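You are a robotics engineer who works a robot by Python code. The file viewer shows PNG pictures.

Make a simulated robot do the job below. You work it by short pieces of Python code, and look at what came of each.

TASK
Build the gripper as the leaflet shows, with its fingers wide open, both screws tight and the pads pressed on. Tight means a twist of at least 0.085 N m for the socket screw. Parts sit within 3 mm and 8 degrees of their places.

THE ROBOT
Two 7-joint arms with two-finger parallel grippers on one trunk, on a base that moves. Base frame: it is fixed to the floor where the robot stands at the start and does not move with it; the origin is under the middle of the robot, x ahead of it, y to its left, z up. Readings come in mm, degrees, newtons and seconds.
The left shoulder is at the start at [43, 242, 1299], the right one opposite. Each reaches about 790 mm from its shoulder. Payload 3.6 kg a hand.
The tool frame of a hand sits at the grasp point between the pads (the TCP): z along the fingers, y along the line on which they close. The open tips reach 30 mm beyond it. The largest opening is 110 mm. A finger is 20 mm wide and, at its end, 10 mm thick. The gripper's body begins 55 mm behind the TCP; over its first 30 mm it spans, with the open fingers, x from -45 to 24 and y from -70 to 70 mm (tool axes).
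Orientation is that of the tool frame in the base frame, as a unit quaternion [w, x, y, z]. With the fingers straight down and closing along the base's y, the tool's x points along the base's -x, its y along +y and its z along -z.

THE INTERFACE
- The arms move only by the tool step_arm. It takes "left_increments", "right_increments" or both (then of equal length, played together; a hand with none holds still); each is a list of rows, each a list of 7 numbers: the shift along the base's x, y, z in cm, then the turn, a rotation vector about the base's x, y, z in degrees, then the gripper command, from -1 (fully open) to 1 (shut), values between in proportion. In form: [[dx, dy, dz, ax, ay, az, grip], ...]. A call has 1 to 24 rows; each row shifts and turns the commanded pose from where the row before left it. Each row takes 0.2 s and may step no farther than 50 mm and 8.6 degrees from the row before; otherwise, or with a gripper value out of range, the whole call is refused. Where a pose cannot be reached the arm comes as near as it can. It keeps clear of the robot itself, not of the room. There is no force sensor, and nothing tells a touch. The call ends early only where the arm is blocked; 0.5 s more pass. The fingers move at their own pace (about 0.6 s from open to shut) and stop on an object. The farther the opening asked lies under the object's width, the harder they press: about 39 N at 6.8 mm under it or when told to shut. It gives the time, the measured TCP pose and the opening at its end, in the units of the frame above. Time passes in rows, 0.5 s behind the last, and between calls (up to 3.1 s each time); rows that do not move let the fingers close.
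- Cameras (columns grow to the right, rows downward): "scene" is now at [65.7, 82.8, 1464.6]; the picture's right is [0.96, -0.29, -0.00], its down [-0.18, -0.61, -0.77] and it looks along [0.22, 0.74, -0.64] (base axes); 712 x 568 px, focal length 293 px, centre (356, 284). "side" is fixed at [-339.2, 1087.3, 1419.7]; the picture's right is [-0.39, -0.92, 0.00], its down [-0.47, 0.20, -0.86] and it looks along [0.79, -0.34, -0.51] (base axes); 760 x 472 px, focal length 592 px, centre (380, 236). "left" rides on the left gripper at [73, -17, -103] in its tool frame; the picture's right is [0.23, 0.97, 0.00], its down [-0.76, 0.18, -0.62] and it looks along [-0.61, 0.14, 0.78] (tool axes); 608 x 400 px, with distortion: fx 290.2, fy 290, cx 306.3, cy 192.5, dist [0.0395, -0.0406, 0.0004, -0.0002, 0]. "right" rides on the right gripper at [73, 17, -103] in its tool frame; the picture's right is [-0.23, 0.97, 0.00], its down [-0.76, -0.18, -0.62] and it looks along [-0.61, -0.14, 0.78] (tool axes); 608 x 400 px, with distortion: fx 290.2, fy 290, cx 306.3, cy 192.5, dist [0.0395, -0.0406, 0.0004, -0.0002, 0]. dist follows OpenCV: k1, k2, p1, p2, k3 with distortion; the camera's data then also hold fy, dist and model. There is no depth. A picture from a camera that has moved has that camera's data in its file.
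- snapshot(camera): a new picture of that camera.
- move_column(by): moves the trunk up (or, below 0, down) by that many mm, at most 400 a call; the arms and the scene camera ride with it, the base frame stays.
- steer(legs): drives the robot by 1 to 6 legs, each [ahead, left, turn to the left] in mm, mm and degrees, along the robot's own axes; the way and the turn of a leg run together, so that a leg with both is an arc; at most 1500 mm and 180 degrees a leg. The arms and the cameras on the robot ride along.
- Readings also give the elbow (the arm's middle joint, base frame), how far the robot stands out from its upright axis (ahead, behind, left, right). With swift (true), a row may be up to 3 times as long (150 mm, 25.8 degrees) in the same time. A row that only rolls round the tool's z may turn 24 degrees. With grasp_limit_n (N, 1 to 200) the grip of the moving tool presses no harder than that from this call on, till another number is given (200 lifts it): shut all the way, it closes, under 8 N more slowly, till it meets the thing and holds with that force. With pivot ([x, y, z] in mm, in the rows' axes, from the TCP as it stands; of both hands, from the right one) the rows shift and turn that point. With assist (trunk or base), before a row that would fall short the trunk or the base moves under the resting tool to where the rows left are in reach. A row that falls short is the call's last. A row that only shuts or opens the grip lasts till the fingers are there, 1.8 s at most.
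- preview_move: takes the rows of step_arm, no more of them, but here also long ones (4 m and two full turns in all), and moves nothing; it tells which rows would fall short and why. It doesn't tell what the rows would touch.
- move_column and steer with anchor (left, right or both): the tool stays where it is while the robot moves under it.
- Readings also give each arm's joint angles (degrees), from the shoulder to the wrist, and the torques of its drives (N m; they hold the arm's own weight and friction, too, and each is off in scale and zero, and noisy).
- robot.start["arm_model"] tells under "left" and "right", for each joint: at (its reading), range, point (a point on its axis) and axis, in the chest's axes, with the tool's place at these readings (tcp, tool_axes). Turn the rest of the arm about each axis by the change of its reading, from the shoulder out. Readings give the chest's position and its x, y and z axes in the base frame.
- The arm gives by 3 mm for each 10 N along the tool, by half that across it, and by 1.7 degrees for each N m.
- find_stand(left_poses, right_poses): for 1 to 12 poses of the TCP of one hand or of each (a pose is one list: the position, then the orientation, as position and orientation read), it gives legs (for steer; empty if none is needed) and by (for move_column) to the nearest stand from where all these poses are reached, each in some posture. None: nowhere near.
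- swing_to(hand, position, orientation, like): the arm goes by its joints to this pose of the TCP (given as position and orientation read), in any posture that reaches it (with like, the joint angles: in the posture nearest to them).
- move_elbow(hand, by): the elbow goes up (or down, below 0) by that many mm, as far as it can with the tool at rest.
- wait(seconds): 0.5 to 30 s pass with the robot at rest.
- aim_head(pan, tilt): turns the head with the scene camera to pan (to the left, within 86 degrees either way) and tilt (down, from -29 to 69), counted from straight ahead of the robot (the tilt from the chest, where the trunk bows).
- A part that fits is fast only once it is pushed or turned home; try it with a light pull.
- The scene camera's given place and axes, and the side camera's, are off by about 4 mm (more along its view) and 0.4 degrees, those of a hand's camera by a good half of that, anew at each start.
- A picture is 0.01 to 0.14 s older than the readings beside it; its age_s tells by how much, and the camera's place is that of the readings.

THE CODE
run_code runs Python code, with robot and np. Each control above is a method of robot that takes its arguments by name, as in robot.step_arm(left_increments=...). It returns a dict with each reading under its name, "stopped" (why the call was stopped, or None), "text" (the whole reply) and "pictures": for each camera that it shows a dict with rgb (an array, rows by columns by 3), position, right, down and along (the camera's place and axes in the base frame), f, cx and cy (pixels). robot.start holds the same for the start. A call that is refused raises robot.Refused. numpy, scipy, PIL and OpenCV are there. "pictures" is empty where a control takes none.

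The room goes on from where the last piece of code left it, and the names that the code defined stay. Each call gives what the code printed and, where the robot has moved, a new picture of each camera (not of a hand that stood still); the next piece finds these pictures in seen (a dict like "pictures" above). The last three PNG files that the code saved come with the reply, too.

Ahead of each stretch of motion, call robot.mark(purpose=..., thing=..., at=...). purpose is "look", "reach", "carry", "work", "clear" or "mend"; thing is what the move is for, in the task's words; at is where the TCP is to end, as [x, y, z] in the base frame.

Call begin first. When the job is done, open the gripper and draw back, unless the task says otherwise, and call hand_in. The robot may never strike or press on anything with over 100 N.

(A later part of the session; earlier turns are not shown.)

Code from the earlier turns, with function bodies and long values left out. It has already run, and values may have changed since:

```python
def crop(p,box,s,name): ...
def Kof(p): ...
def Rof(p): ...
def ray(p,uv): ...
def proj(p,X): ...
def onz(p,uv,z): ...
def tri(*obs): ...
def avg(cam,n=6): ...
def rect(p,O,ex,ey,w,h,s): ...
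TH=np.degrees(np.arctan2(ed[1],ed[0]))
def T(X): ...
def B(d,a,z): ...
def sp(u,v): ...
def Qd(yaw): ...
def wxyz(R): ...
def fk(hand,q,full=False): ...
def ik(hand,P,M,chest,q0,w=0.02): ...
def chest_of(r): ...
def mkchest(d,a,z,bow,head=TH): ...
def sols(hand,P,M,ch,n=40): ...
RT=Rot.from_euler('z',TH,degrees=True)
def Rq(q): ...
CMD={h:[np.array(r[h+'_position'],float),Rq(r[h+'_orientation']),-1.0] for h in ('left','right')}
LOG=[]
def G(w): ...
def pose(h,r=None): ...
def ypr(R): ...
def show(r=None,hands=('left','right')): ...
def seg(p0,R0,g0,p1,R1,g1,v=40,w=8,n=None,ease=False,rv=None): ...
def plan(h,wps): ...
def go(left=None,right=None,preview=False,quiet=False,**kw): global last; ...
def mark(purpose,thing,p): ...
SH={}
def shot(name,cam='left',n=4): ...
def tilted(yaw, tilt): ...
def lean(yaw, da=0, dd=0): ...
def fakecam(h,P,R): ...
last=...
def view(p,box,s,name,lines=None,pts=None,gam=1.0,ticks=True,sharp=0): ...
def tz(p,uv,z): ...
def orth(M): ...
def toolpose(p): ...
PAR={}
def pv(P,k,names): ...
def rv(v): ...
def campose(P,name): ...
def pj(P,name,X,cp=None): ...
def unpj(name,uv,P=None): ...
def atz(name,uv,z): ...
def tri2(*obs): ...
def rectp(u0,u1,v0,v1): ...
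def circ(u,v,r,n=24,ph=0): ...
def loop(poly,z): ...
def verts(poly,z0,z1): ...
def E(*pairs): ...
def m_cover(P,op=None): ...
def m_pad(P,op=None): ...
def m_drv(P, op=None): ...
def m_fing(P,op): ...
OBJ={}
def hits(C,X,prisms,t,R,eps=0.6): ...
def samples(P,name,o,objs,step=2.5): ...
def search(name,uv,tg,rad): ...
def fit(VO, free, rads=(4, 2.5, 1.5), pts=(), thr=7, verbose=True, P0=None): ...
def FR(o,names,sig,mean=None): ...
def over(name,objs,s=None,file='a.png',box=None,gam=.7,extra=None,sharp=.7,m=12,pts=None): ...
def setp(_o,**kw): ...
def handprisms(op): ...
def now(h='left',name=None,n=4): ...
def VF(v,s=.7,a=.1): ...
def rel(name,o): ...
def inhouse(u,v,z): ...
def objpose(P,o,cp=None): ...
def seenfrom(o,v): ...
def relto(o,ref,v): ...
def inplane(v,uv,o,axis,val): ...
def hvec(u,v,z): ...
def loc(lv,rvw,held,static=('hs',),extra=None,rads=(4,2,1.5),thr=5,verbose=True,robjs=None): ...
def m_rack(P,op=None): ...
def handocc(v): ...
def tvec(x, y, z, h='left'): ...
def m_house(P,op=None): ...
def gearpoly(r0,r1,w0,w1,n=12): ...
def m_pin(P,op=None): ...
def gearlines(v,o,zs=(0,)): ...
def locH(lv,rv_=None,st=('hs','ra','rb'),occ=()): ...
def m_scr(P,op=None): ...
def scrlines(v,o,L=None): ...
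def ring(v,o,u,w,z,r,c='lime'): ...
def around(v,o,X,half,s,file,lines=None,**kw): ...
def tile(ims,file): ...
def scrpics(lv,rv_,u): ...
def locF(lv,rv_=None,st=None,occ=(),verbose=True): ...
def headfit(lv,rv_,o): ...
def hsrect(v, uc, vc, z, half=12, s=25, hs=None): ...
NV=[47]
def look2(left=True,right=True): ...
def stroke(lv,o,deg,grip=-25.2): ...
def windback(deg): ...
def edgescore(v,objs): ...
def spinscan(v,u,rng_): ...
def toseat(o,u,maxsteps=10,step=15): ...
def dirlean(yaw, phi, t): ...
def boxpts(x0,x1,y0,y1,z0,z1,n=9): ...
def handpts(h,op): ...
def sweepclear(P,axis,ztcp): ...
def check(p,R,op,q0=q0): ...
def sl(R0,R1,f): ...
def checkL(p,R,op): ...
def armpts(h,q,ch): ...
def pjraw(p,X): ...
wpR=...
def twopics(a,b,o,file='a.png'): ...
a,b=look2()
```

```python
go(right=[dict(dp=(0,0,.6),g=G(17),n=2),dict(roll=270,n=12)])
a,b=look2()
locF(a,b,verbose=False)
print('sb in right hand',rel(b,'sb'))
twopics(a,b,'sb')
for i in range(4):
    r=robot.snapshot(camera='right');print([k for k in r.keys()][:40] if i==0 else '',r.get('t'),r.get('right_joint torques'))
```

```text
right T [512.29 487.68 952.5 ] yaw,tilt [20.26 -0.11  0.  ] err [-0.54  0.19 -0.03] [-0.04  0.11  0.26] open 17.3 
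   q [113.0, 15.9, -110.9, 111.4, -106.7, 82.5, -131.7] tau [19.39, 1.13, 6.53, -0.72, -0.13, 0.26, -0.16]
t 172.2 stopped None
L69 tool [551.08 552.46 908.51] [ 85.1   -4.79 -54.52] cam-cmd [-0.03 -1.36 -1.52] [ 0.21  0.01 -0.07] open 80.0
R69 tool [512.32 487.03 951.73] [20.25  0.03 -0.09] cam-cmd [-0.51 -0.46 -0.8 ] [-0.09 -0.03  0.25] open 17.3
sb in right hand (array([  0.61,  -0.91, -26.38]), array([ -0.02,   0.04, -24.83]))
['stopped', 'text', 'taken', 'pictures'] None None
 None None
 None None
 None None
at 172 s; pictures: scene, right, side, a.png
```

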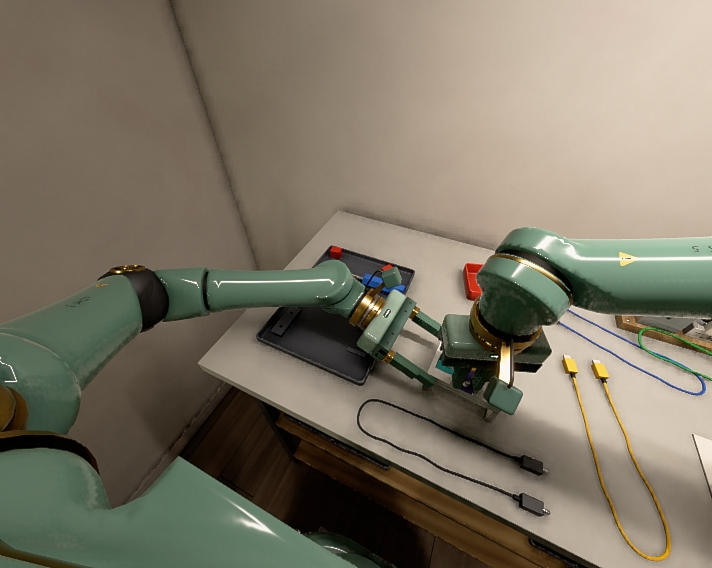

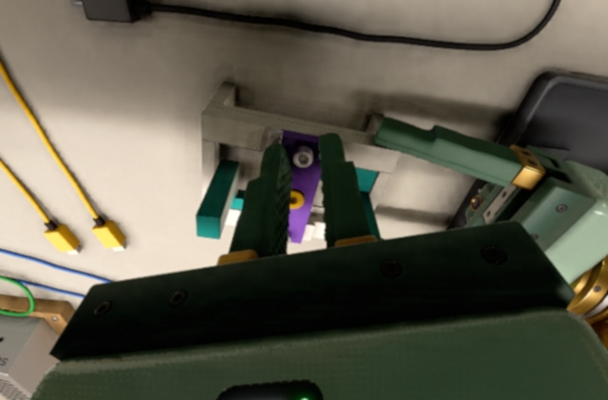

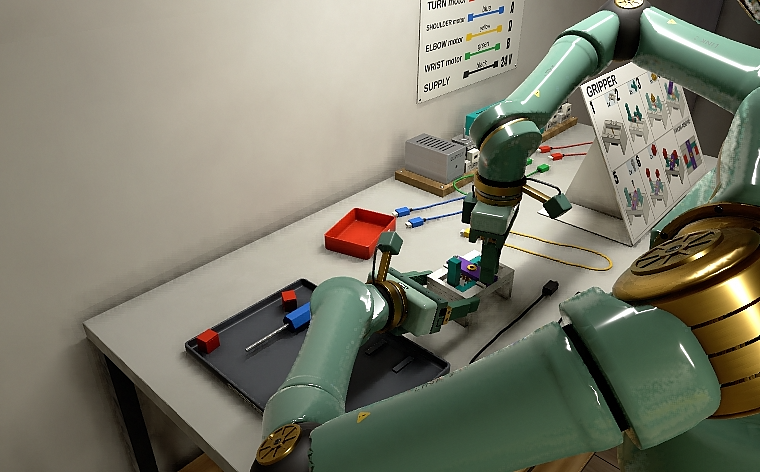

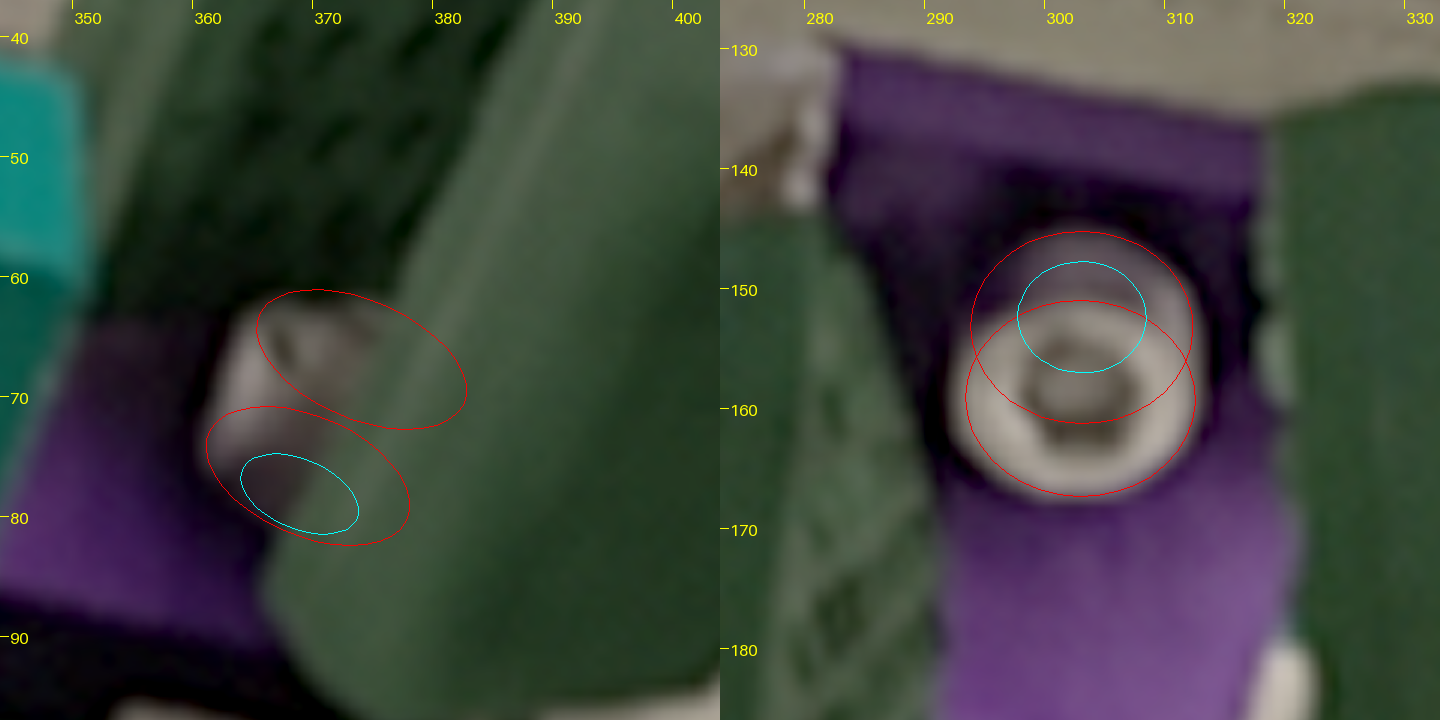

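```python
go(right=[dict(dp=tvec(.4,-.7,-1.1,'right'),n=1),dict(g=1,n=1)])
go(right=[dict(dp=(0,0,-.4),roll=-6,n=1),dict(roll=-159,n=7)])
PAR['sb.z']-=165/360
a,b=look2()
locF(a,b,verbose=False)
print('sb in right hand',rel(b,'sb'),pv(PAR,'hs',('x','y','rz')))
twopics(a,b,'sb')
tau=[l['right_joint torques'][6] for l in LOG if 'right_joint torques' in l][-40:];print(np.mean(tau),np.std(tau),tau[-8:])
```

```text
right T [513.59 486.66 950.9 ] yaw,tilt [20.22  0.    0.  ] err [ 0.14 -0.31 -0.53] [0.   0.   0.22] open 9.1 
   q [112.9, 16.1, -111.0, 111.4, -106.8, 82.3, -131.7] tau [19.92, 2.18, 6.38, -0.06, 0.14, 0.52, -0.13]
t 173.0 stopped None
right T [513.65 486.31 950.5 ] yaw,tilt [-145.48    0.11    0.01] err [ 0.19 -0.66 -0.53] [ 0.06 -0.1  -0.48] open 9.0 
   q [96.8, 19.5, -94.6, 111.3, -126.3, 103.6, 25.4] tau [18.13, 1.34, 6.03, 1.0, -0.19, 0.36, -0.14]
t 175.1 stopped None
L70 tool [551.33 552.28 908.49] [ 85.16  -4.71 -54.52] cam-cmd [ 0.22 -1.54 -1.54] [0.23 0.01 0.01] open 80.0
R70 tool [513.61 486.43 951.21] [-145.46    0.2     0.1 ] cam-cmd [ 0.16 -0.54  0.18] [ 0.1  -0.2  -0.46] open 9.0
sb in right hand (array([ -0.01,   0.03, -24.85]), array([ -0.36,  -0.11, 140.74])) [545.6  483.25  -4.68]
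-0.14250000000000002 0.027726341266023545 [-0.13, -0.14, -0.17, -0.12, -0.14, -0.16, -0.13, -0.14]
at 175 s; pictures: scene, right, side, a.png
```

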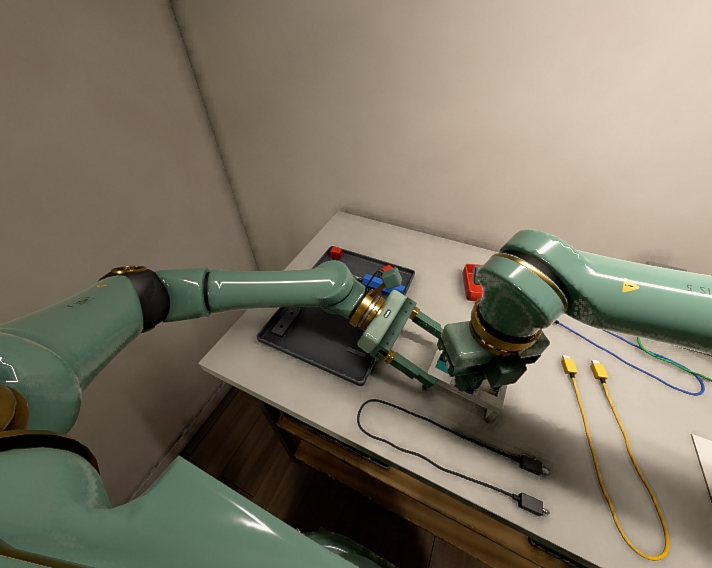

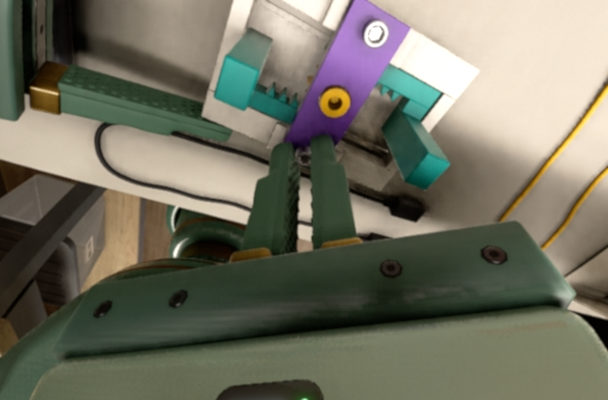

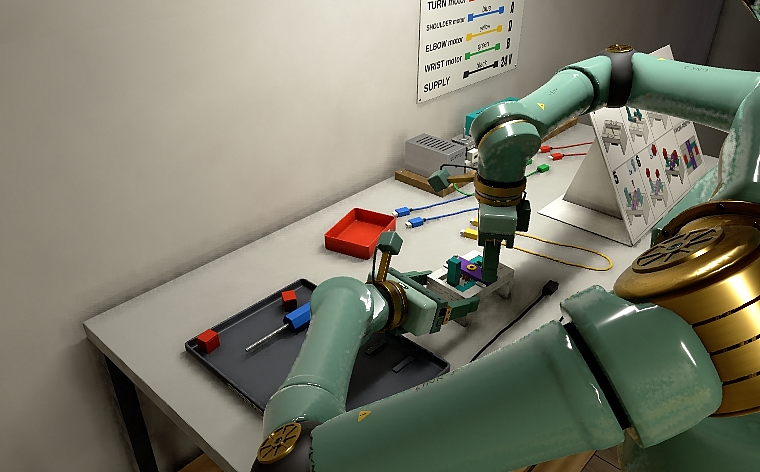

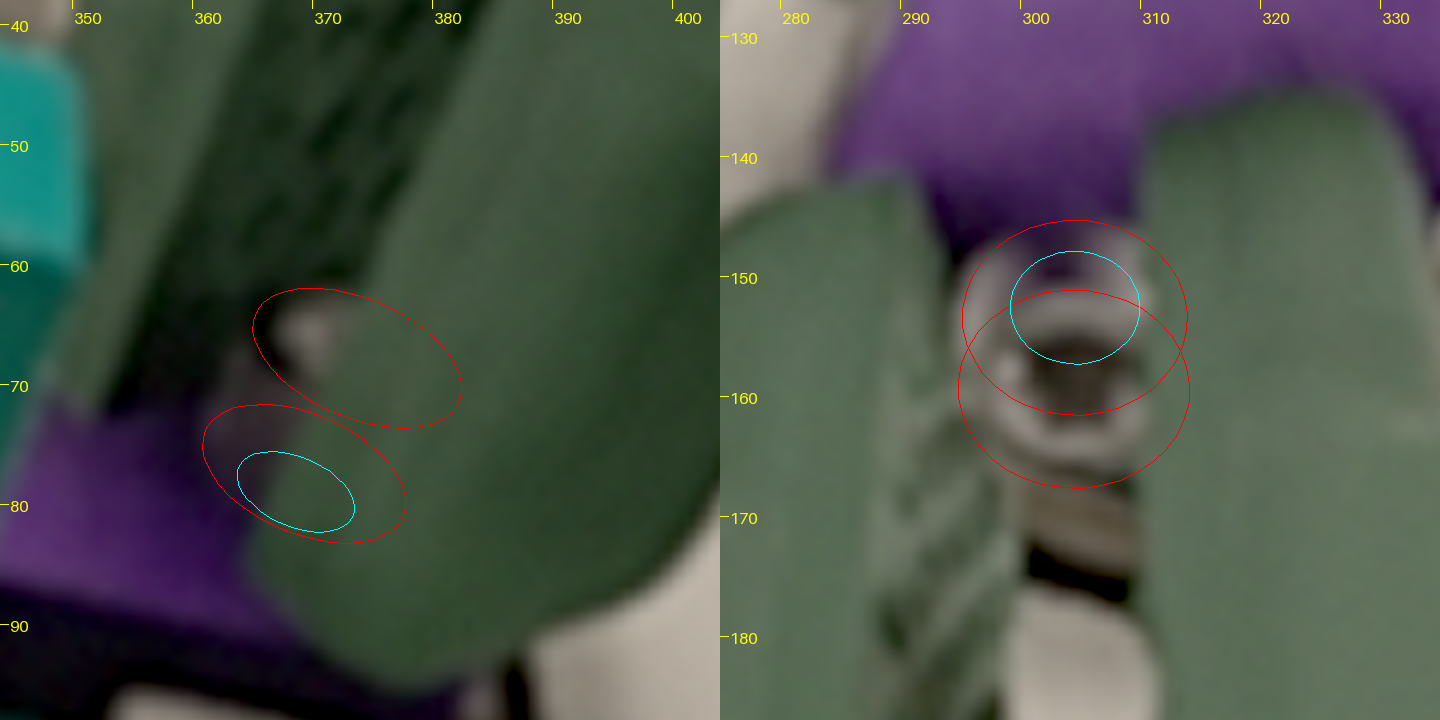

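```python
TZ=-0.1425;TR=[]
def tstep(deg,o):
    go(right=[dict(roll=-deg,n=1)],quiet=True)
    k=NV[0];NV[0]+=1;b='R%d'%k;shot(b,'right',3)
    t=last['right_joint torques'][6]-TZ;TR.append((b,deg,t))
    print(b,'step',deg,'twist %.2f'%t,'q7',last['right_joint angles'][6],'yaw',ypr(pose('right')[1])[0].round(1),'open',last['right_opening'],'z',last['right_position'][2])
    return t
for i in range(6):
    if tstep(15,'sb')>.075: break
tile([view(SH[x[0]],(288,142,320,174),10,None,gam=.6,sharp=.7,ticks=False) for x in [('R70',)]+TR],'a.png')
```

```text
R71 step 15 twist 0.03 q7 38.7 yaw -159.9 open 9.0 z 950.5
R72 step 15 twist 0.03 q7 52.2 yaw -174.9 open 9.0 z 950.5
R73 step 15 twist -0.03 q7 65.8 yaw 170.1 open 9.1 z 951.2
R74 step 15 twist 0.01 q7 79.4 yaw 155.0 open 9.1 z 951.4
R75 step 15 twist -0.06 q7 92.2 yaw 140.1 open 8.6 z 951.5
R76 step 15 twist 0.08 q7 105.6 yaw 124.7 open 8.5 z 950.9
at 179 s; pictures: scene, right, side
```

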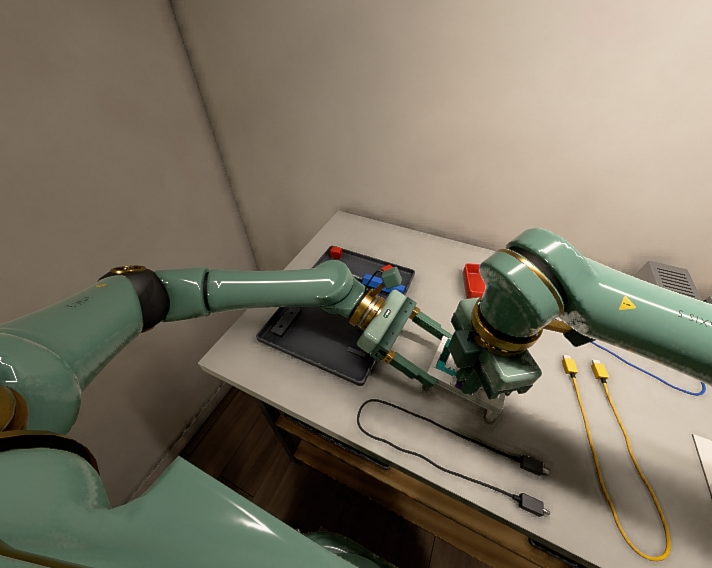

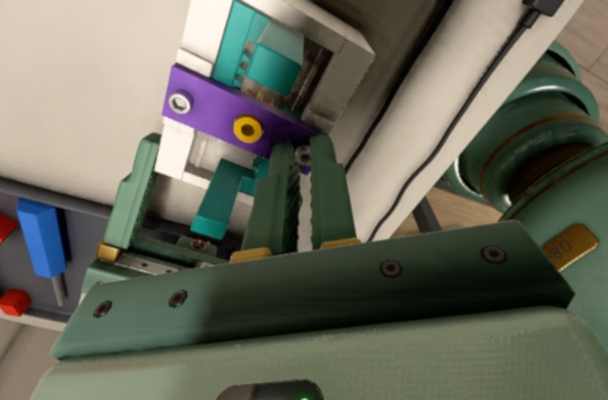

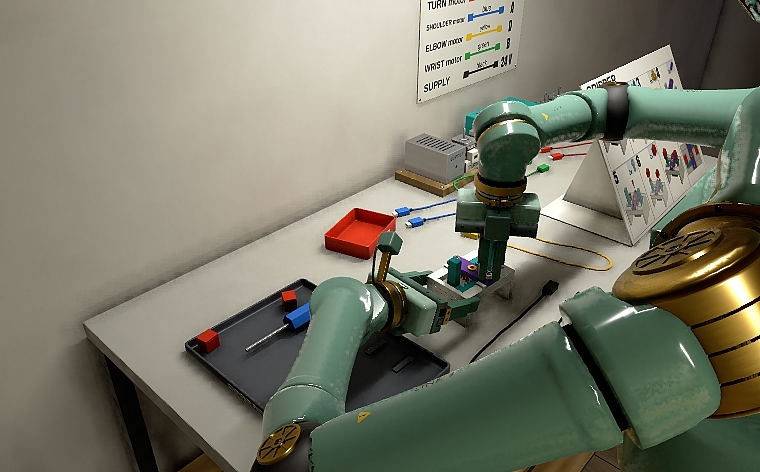

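```python
I=tile([view(SH[x[0]],(293,148,315,170),10,None,gam=.6,sharp=1.2,ticks=False) for x in [('R70',)]+TR],'b.png')
shot('L76','left',4)
view(SH['L76'],(230,20,400,110),8,'c.png',gam=.7,sharp=.7)
```

```text
at 179 s; pictures: b.png, c.png
```

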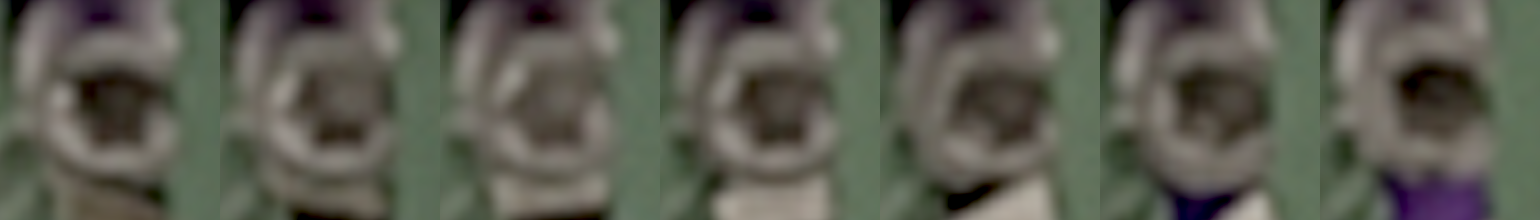

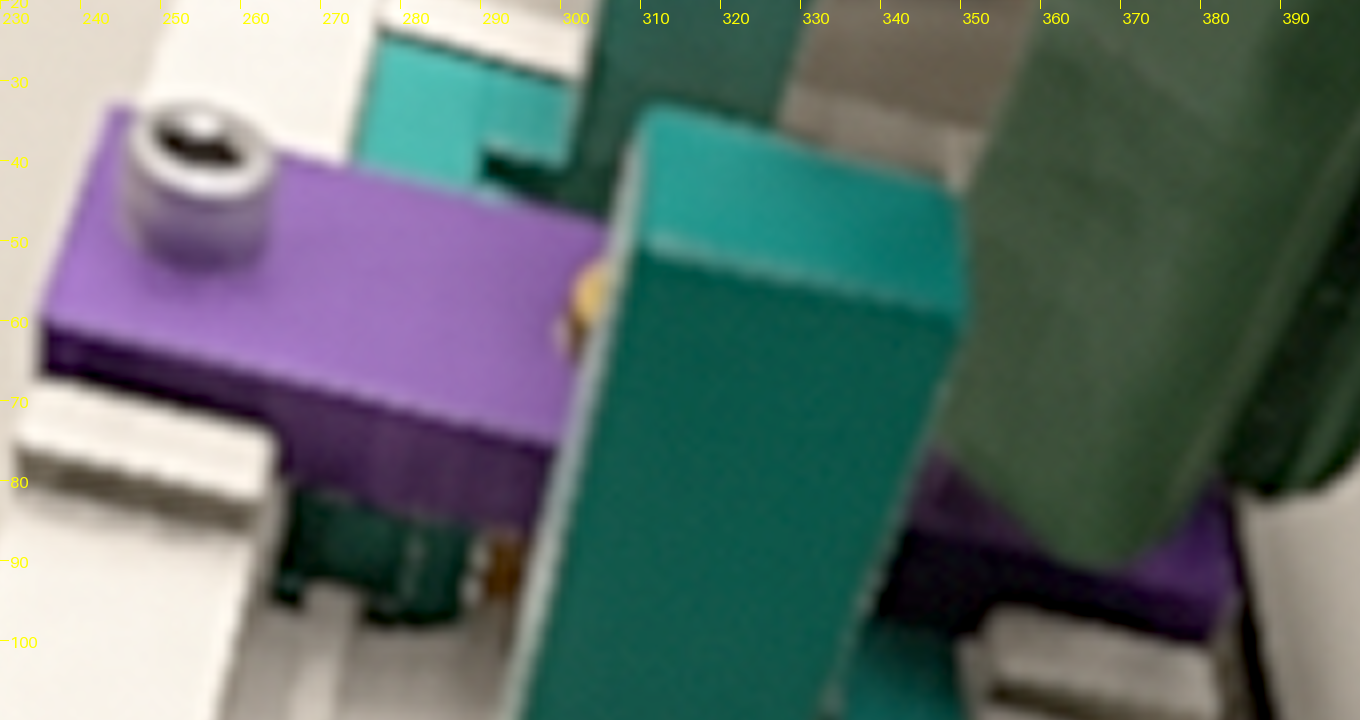

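```python
def twist(n=4):
    global last
    v=[]
    for i in range(n):
        last=robot.wait(seconds=.5);v.append(last['right_joint torques'][6]-TZ)
    print('twist',np.round(v,2),'mean %.3f'%np.mean(v));return np.mean(v)
twist(3)
```

```text
twist [ 0.04 -0.02 -0.03] mean -0.001
at 181 s; pictures: scene, side
```

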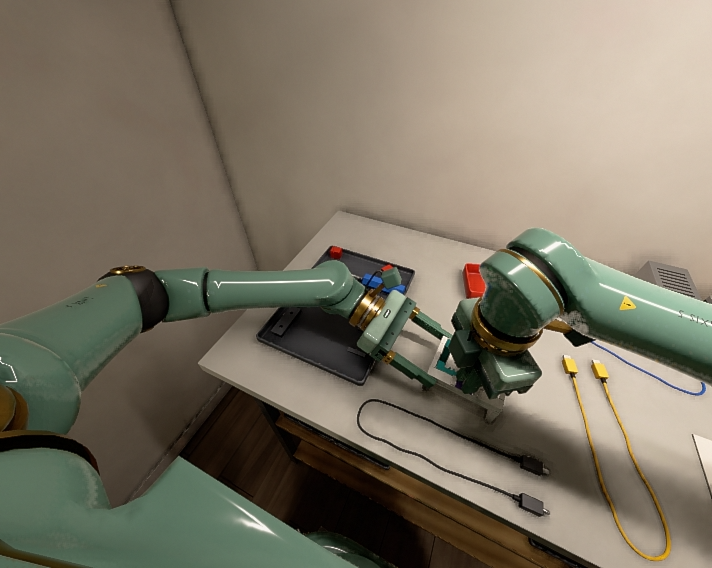

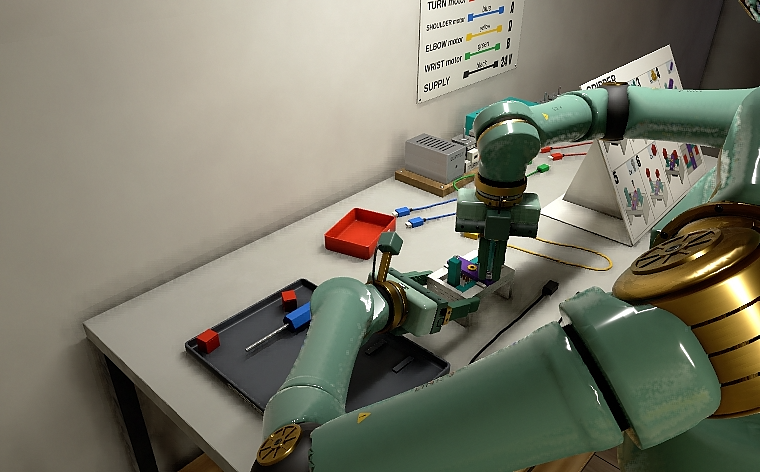

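```python
PAR['sb.z']=13.85
ims=[]
for v in ['L3','L13','L14','L19','L20','L26','L36']:
    c=pj(PAR,v,np.array([690,715,876.]))[0];print(v,c)
    if 0<c[0]<608 and 0<c[1]<400: ims.append(view(SH[v],(c[0]-90,c[1]-70,c[0]+90,c[1]+70),2.6,None,gam=.7))
tile(ims[:3],'a.png');
if len(ims)>3: tile(ims[3:],'b.png')
```

```text
L3 [310.28 181.3 ]
L13 [207.59 169.65]
L14 [193.89 198.55]
L19 [325.99 198.51]
L20 [330.63 233.03]
L26 [449.32 711.15]
L36 [441.58 276.23]
at 181 s; pictures: a.png, b.png
```

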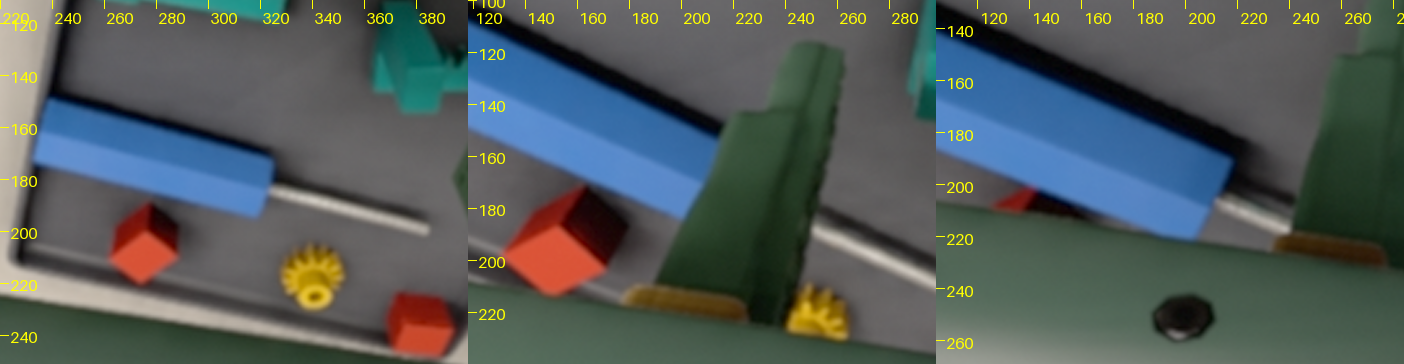

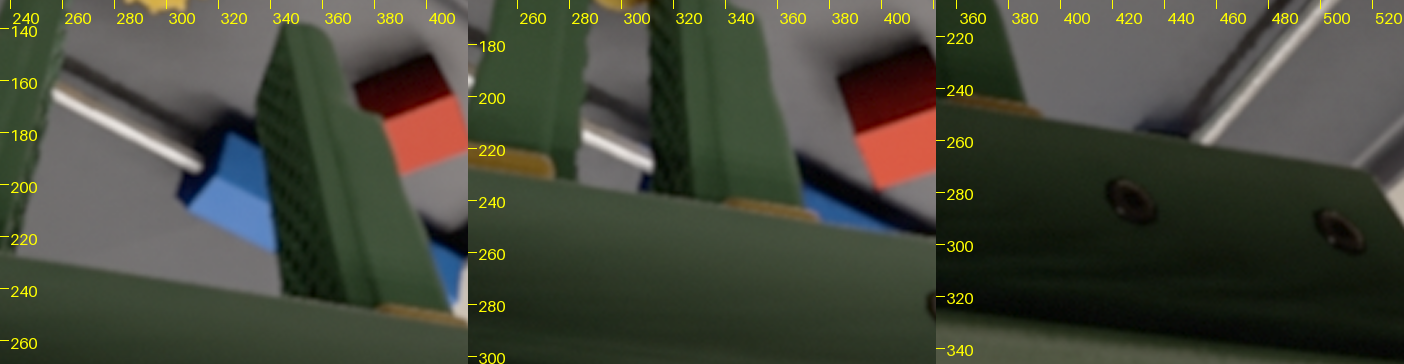

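```python
def m_dv(P,op=None):  # origin at the handle's front face, z toward the butt
    r,Lh,s,rs=pv(P,'dvm',('r','L','s','rs'));o=circ(0,0,r,6)
    return np.concatenate([loop(o,0),loop(o,Lh),verts(o,0,Lh)]),[(o,0,Lh)]
setp('dvm',r=14,L=92,s=76,rs=2.8)
OBJ['dv']=(m_dv,None,rv([90,0,0]));setp('dv',x=690,y=723,z=876,rx=0,ry=0,rz=0)
def dvlines(v,o):
    cp=campose(PAR,v);t,R=objpose(PAR,o,cp);s,rs=pv(PAR,'dvm',('s','rs'));g=circ(0,0,rs,6);out=[]
    for x in g: out.append((pj(PAR,v,np.array([[x[0],x[1],0],[x[0],x[1],-s]])@R.T+t,cp),'cyan'))
    g=np.r_[g,g[:1]];out.append((pj(PAR,v,np.c_[g,np.full(7,-s)]@R.T+t,cp),'cyan'));return out
vo={v:['dv'] for v in ['L3','L13','L14','L19']}
fr={'dv.x':5,'dv.y':5,'dv.z':3,'dv.ry':5,'dvm.r':2,'dvm.L':5}
fit(vo,fr,rads=(6,4,2.5,1.5),thr=4)
tile([over(v,['dv'],s=4,file=None,extra=dvlines(v,'dv'),box=bx) for v,bx in(('L3',(220,130,400,230)),('L19',(230,130,420,250)))],'a.png')
tile([over(v,['dv'],s=4,file=None,extra=dvlines(v,'dv'),box=bx) for v,bx in(('L13',(40,70,400,260)),)],'b.png')
```

```text
L3/dv:152:0.41 L13/dv:203:1.11 L14/dv:216:0.28 L19/dv:40:0.29
  dv x=688.99(0.08) y=725.90(0.09) z=875.78(0.08) ry=-0.09(0.07)
  dvm r=13.66(0.03) L=92.72(0.19)
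at 181 s; pictures: a.png, b.png
```

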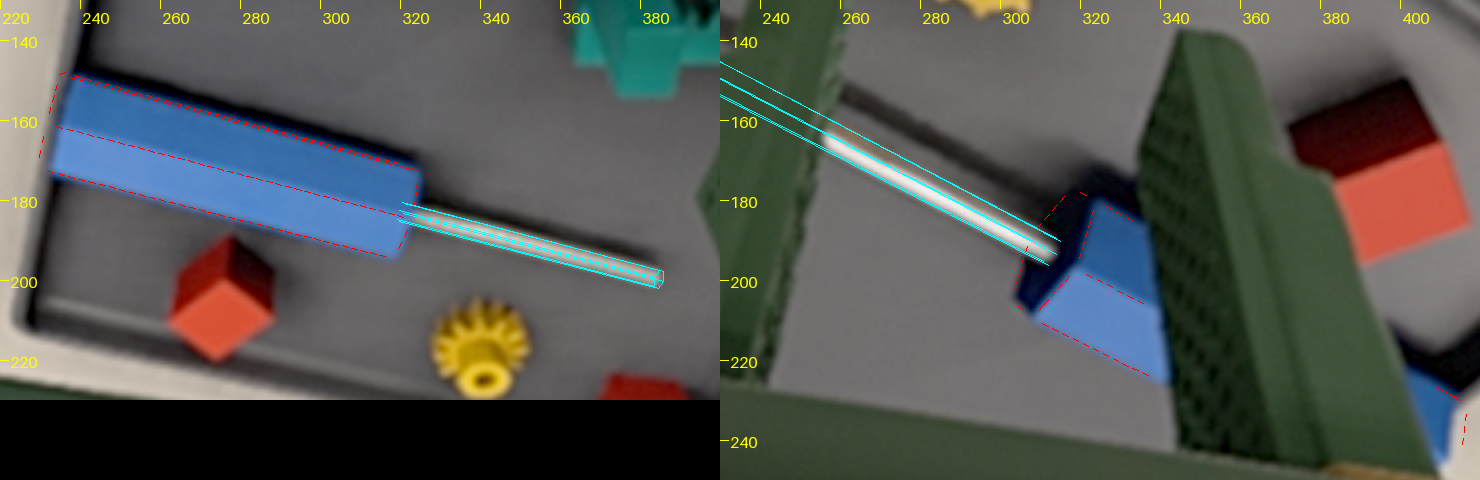

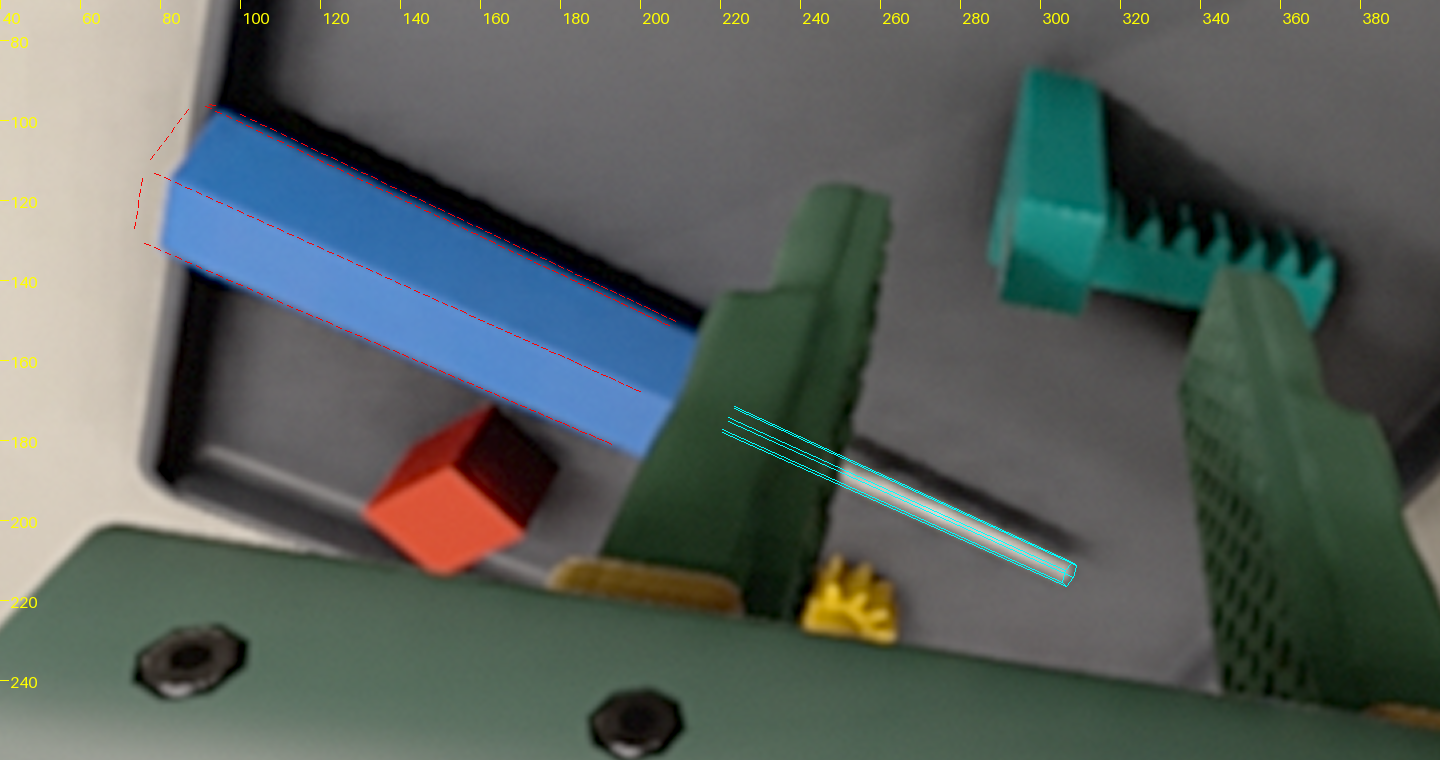

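```python
setp('dvm',r=13.8,L=90,s=75)
ch=chest_of(last);qL=np.array(last['left_joint angles']);qR=np.array(last['right_joint angles'])
def fdir(R): return (RT.inv()*R).apply([0,0,1])
def iks(h,p,R,q):
    q,e=ik(h,B(*p),R.as_matrix(),ch,q);pts,ax,P=armpts(h,q,ch);print('  ',h,q.round(),'e%.1f'%e,'elbow',T(pts[3]).round(),'wrist',T(pts[5]).round());return q
for lam in (10,15,20,25,30):
    R=dirlean(90,-90,lam);p=np.array([689,713,870.])-30*fdir(R);print(lam,p);iks('left',p,R,qL)
for lam,tl,pl in((20,80,(570,640,1000)),(20,85,(570,630,1000)),(20,75,(580,640,990))):
    RL=dirlean(90,-90,tl);tr=90+lam-tl;ax=np.array([0,-np.sin(np.radians(tr)),np.cos(np.radians(tr))])
    gp=np.array(pl)+24*fdir(RL);pr=gp+57*ax;print(tl,pl,'right',pr,'tip',gp-88*ax)
    iks('left',pl,RL,qL)
    for psi in (180,-120): iks('right',pr,dirlean(psi,90,tr),qR)
for u in (-32,32):
    for psi in (-120,180,120): iks('right',inhouse(u,0,11+145),Qd(TH+psi),qR)
```

```text
10 [689.   718.21 899.54]
   left [  95.   35. -100.   76.  122.  -84.  153.] e0.0 elbow [ 457.  912. 1152.] wrist [ 689.  751. 1087.]
15 [689.   720.76 898.98]
   left [ 93.  37. -98.  75. 124. -81. 148.] e0.0 elbow [ 451.  922. 1144.] wrist [ 689.  770. 1082.]
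20 [689.   723.26 898.19]
   left [ 91.  39. -95.  75. 127. -80. 143.] e0.0 elbow [ 444.  930. 1136.] wrist [ 689.  788. 1077.]
25 [689.   725.68 897.19]
   left [ 88.  40. -93.  74. 130. -78. 139.] e0.0 elbow [ 438.  937. 1128.] wrist [ 689.  806. 1069.]
30 [689.   728.   895.98]
   left [ 86.  42. -90.  72. 133. -77. 134.] e0.0 elbow [ 432.  943. 1119.] wrist [ 689.  823. 1061.]
80 (570, 640, 1000) right [ 570.    587.86 1045.2 ] tip [570.   660.36 919.62]
   left [ 59.  57. -64. 104. 162. -55. 109.] e0.0 elbow [ 341. 1003. 1061.] wrist [ 570.  827. 1033.]
   right [  86.   13.  -68.   98. -125.   96.   52.] e0.0 elbow [ 496.  229. 1117.] wrist [ 570.  493. 1210.]
   right [  90.   15.  -73.   98. -119.   90.   -5.] e0.0 elbow [ 499.  222. 1138.] wrist [ 570.  493. 1210.]
85 (570, 630, 1000) right [ 570.    582.   1049.57] tip [570.   643.28 918.15]
   left [ 52.  53. -57. 103. 162. -57. 108.] e0.0 elbow [ 338.  991. 1034.] wrist [ 570.  819. 1017.]
   right [  90.   12.  -70.   96. -125.  101.   51.] e0.0 elbow [ 500.  235. 1135.] wrist [ 570.  502. 1222.]
   right [  94.   14.  -75.   96. -119.   95.   -7.] e0.0 elbow [ 501.  229. 1155.] wrist [ 570.  502. 1222.]
75 (580, 640, 990) right [ 580.    584.12 1030.48] tip [580.   667.29 911.7 ]
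   left [ 63.  56. -68. 103. 157. -55. 113.] e0.0 elbow [ 352.  999. 1069.] wrist [ 580.  824. 1039.]
   right [  81.   16.  -66.   98. -124.   91.   50.] e0.0 elbow [ 489.  217. 1094.] wrist [ 580.  475. 1186.]
   right [  86.   17.  -72.   98. -118.   85.   -7.] e0.0 elbow [ 492.  209. 1114.] wrist [ 580.  475. 1186.]
   right [ 109.   19.  -85.  109. -117.  116.   -7.] e0.0 elbow [ 491.  199. 1230.] wrist [ 514.  486. 1258.]
   right [ 105.   19.  -81.  109. -123.  122.   50.] e0.0 elbow [ 495.  201. 1211.] wrist [ 514.  486. 1258.]
   right [  99.   18.  -75.  109. -133.  131.  105.] e0.0 elbow [ 498.  206. 1184.] wrist [ 514.  486. 1258.]
   right [ 109.   18.  -88.   96. -118.  115.  -20.] e0.0 elbow [ 493.  205. 1232.] wrist [ 577.  481. 1258.]
   right [ 106.   18.  -84.   96. -124.  121.   38.] e0.0 elbow [ 495.  206. 1216.] wrist [ 577.  481. 1258.]
   right [ 101.   17.  -78.   96. -132.  128.   94.] e0.0 elbow [ 498.  210. 1194.] wrist [ 577.  481. 1258.]
at 181 s; pictures: none, as the robot has not moved
```

```python
LAM=15;TL=78;RP=dirlean(90,-90,LAM);RLh=dirlean(90,-90,TL);trr=90+LAM-TL
axh=np.array([0,-np.sin(np.radians(trr)),np.cos(np.radians(trr))]);PLh=np.array([535,640,1005.]);PRh=PLh+24*fdir(RLh)+57*axh;RRh=dirlean(180,90,trr)
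pick=np.array([689,713,869.5])-30*fdir(RP);print(pick,PRh)
pl=T(CMD['left'][0]);RLc=CMD['left'][1];pr=T(CMD['right'][0]);RRc=CMD['right'][1]
wl=[dict(g=G(94),n=2),dict(p=tuple(pl+hvec(0,34,18)),n=1),dict(p=(590,650,965),R=sl(RLc,RP,.4),g=G(70),n=3),dict(p=(665,715,965),R=sl(RLc,RP,.85),g=G(44),n=4),dict(p=tuple(pick-42*fdir(RP)),R=RP,n=2)]
pre=PRh+72*axh
wr=[dict(g=G(20),n=2),dict(p=(pr[0],pr[1],pr[2]+35),n=1),dict(p=(pr[0]+5,pr[1]+15,1040),R=sl(RRc,RRh,.35),g=G(40),n=3),dict(p=tuple(pre),R=RRh,g=G(46),n=6)]
go(left=wl,right=wr,preview=True)
mark('reach','hex driver',tuple(pick))
go(left=wl,right=wr)
a,b=look2()
fit({a:['dv','p1']},VF(a,2,.1),rads=(6,4,2.5,1.5),thr=4)
print(rel(a,'dv'));cp=campose(PAR,a);print('tcp - wanted',cp[2]-(pick-42*fdir(RP)))
over(a,['dv','p1'],file='a.png',extra=dvlines(a,'dv'))
```

```text
[689.   720.76 898.48] [ 535.    590.65 1050.8 ]
12 rows; every row is in reach
left T [687.84 730.67 936.6 ] yaw,tilt [ 90.13   0.12 -14.81] err [-1.16 -0.97 -2.45] [ 0.05 -0.06  0.16] open 43.9 
   q [95.6, 39.5, -95.0, 78.0, 126.7, -87.3, 151.2] tau [16.85, 0.2, 7.48, -0.31, 0.16, 0.18, 0.04]
right T [ 533.34  555.43 1115.6 ] yaw,tilt [-180.      0.09   25.86] err [-1.66 -2.53  0.65] [-0.11 -0.16  0.  ] open 45.6 
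   q [95.5, 17.2, -65.5, 105.7, -119.4, 104.9, 56.0] tau [19.29, 1.11, 6.77, 0.37, -0.3, -0.33, -0.16]
t 184.4 stopped None
L77 tool [689.65 730.08 937.3 ] [ 90.05   0.07 -14.79] cam-cmd [ 0.65 -1.55 -1.75] [ 0.04 -0.05  0.06] open 43.9
R77 tool [ 533.55  556.53 1117.03] [179.97   0.04  25.83] cam-cmd [-1.45 -1.43  2.08] [-0.21 -0.03 -0.03] open 45.6
L77/dv:238:0.19 L77/p1:63:0.20
  L77 x=-1.12(0.10) y=0.54(0.11) z=-0.51(0.20) rx=-0.02(0.10) ry=-0.06(0.09) rz=-0.03(0.06)
(array([ 11.2 ,  -0.35, -60.15]), array([ 80.21, -80.19, -61.71]))
tcp - wanted [-0.48 -1.02 -2.27]
at 184 s; pictures: scene, right, left, side, a.png
```

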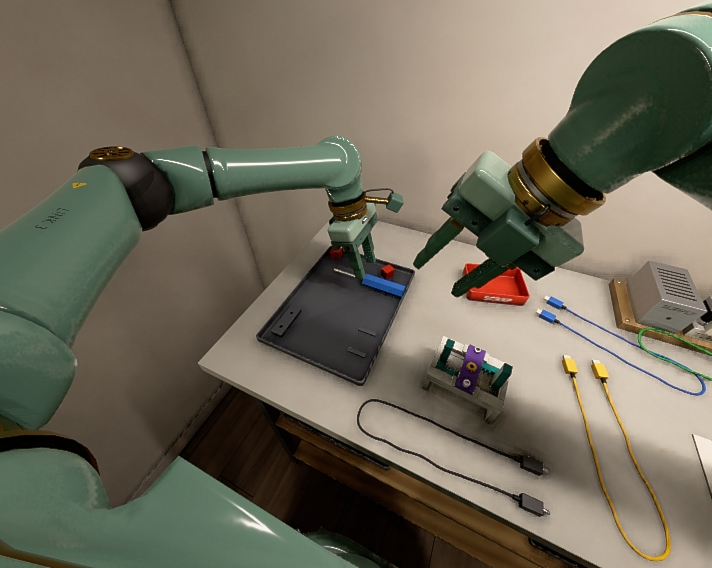

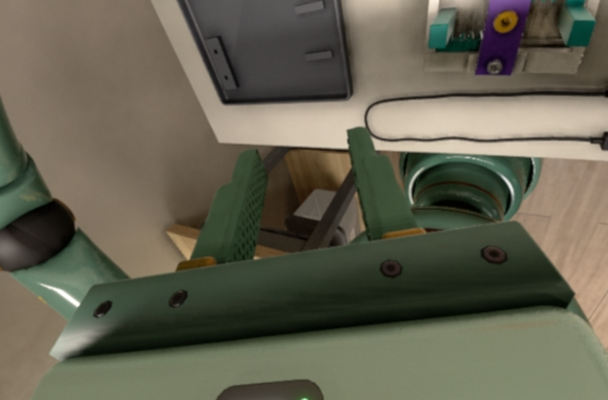

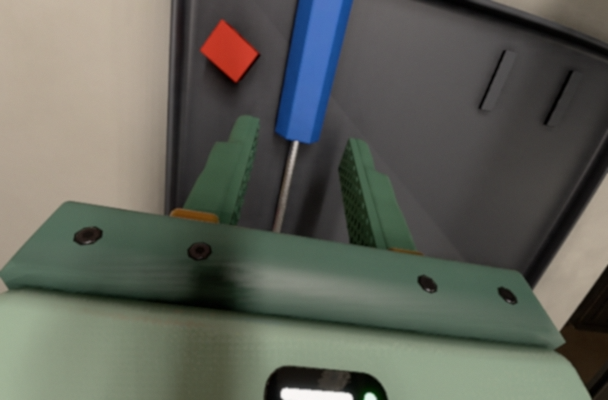

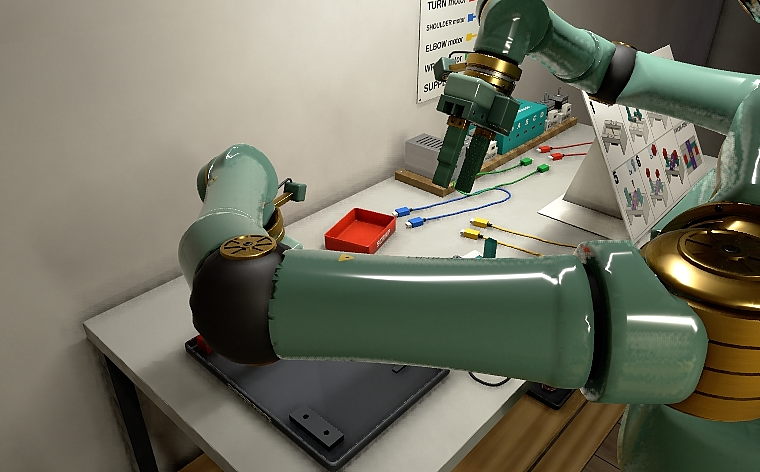

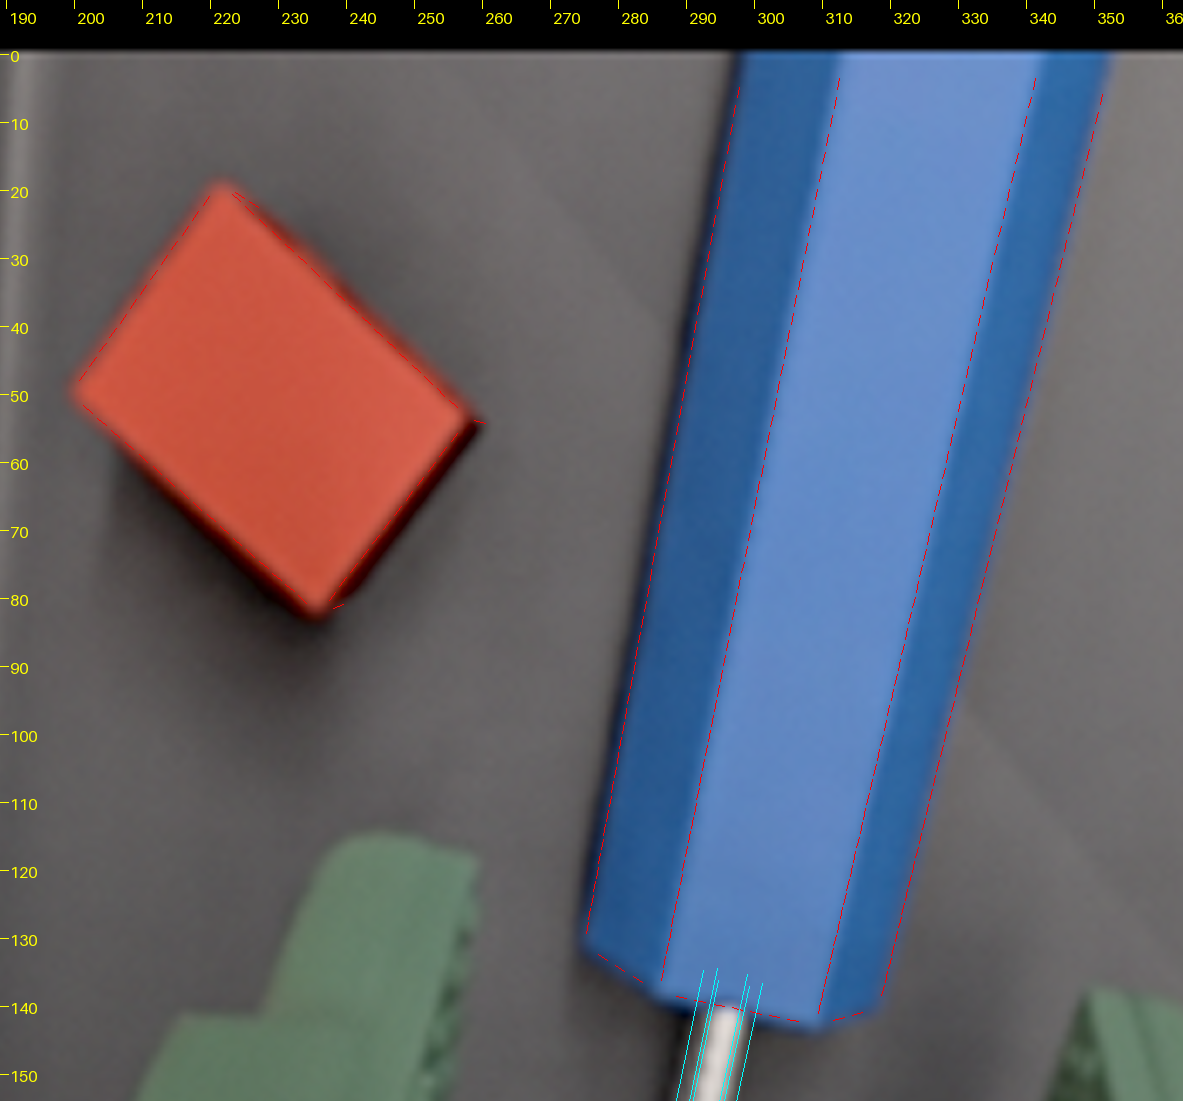

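```python
go(left=[dict(dp=(.3,-6,-24),n=1),dict(dp=(0,-4,-15.3),n=1),dict(g=1,n=1)],grasp_limit_n=30)
a,_=look2(True,False)
fit({a:['p1','dv']},VF(a,2,.1),rads=(6,4,2.5,1.5),thr=4)
cp=campose(PAR,a);print('tcp - wanted',cp[2]-pick);print(rel(a,'dv'))
over(a,['dv','p1'],file='a.png',extra=dvlines(a,'dv'))
```

```text
left T [689.4  720.75 898.2 ] yaw,tilt [ 90.15   0.02 -14.87] err [ 0.1  -0.89 -1.55] [-0.04 -0.    0.14] open 26.8 
   q [91.2, 37.2, -95.1, 75.5, 122.8, -83.0, 149.0] tau [17.58, -0.35, 7.09, -0.11, 0.33, 0.15, 0.1]
t 186.1 stopped None
L78 tool [690.1  720.1  896.53] [ 90.14  -0.05 -14.92] cam-cmd [ 0.8  -1.54 -3.22] [-0.1   0.09  0.12] open 26.8
L78/p1:84:0.21 L78/dv:270:0.33
  L78 x=-1.02(0.04) y=0.57(0.06) z=0.93(0.13) rx=0.05(0.10) ry=-0.16(0.09) rz=0.27(0.05)
tcp - wanted [ 0.09 -0.1  -1.02]
(array([ 10.68,   0.09, -19.58]), array([ 80.11, -80.51, -61.94]))
at 186 s; pictures: scene, left, side, a.png
```

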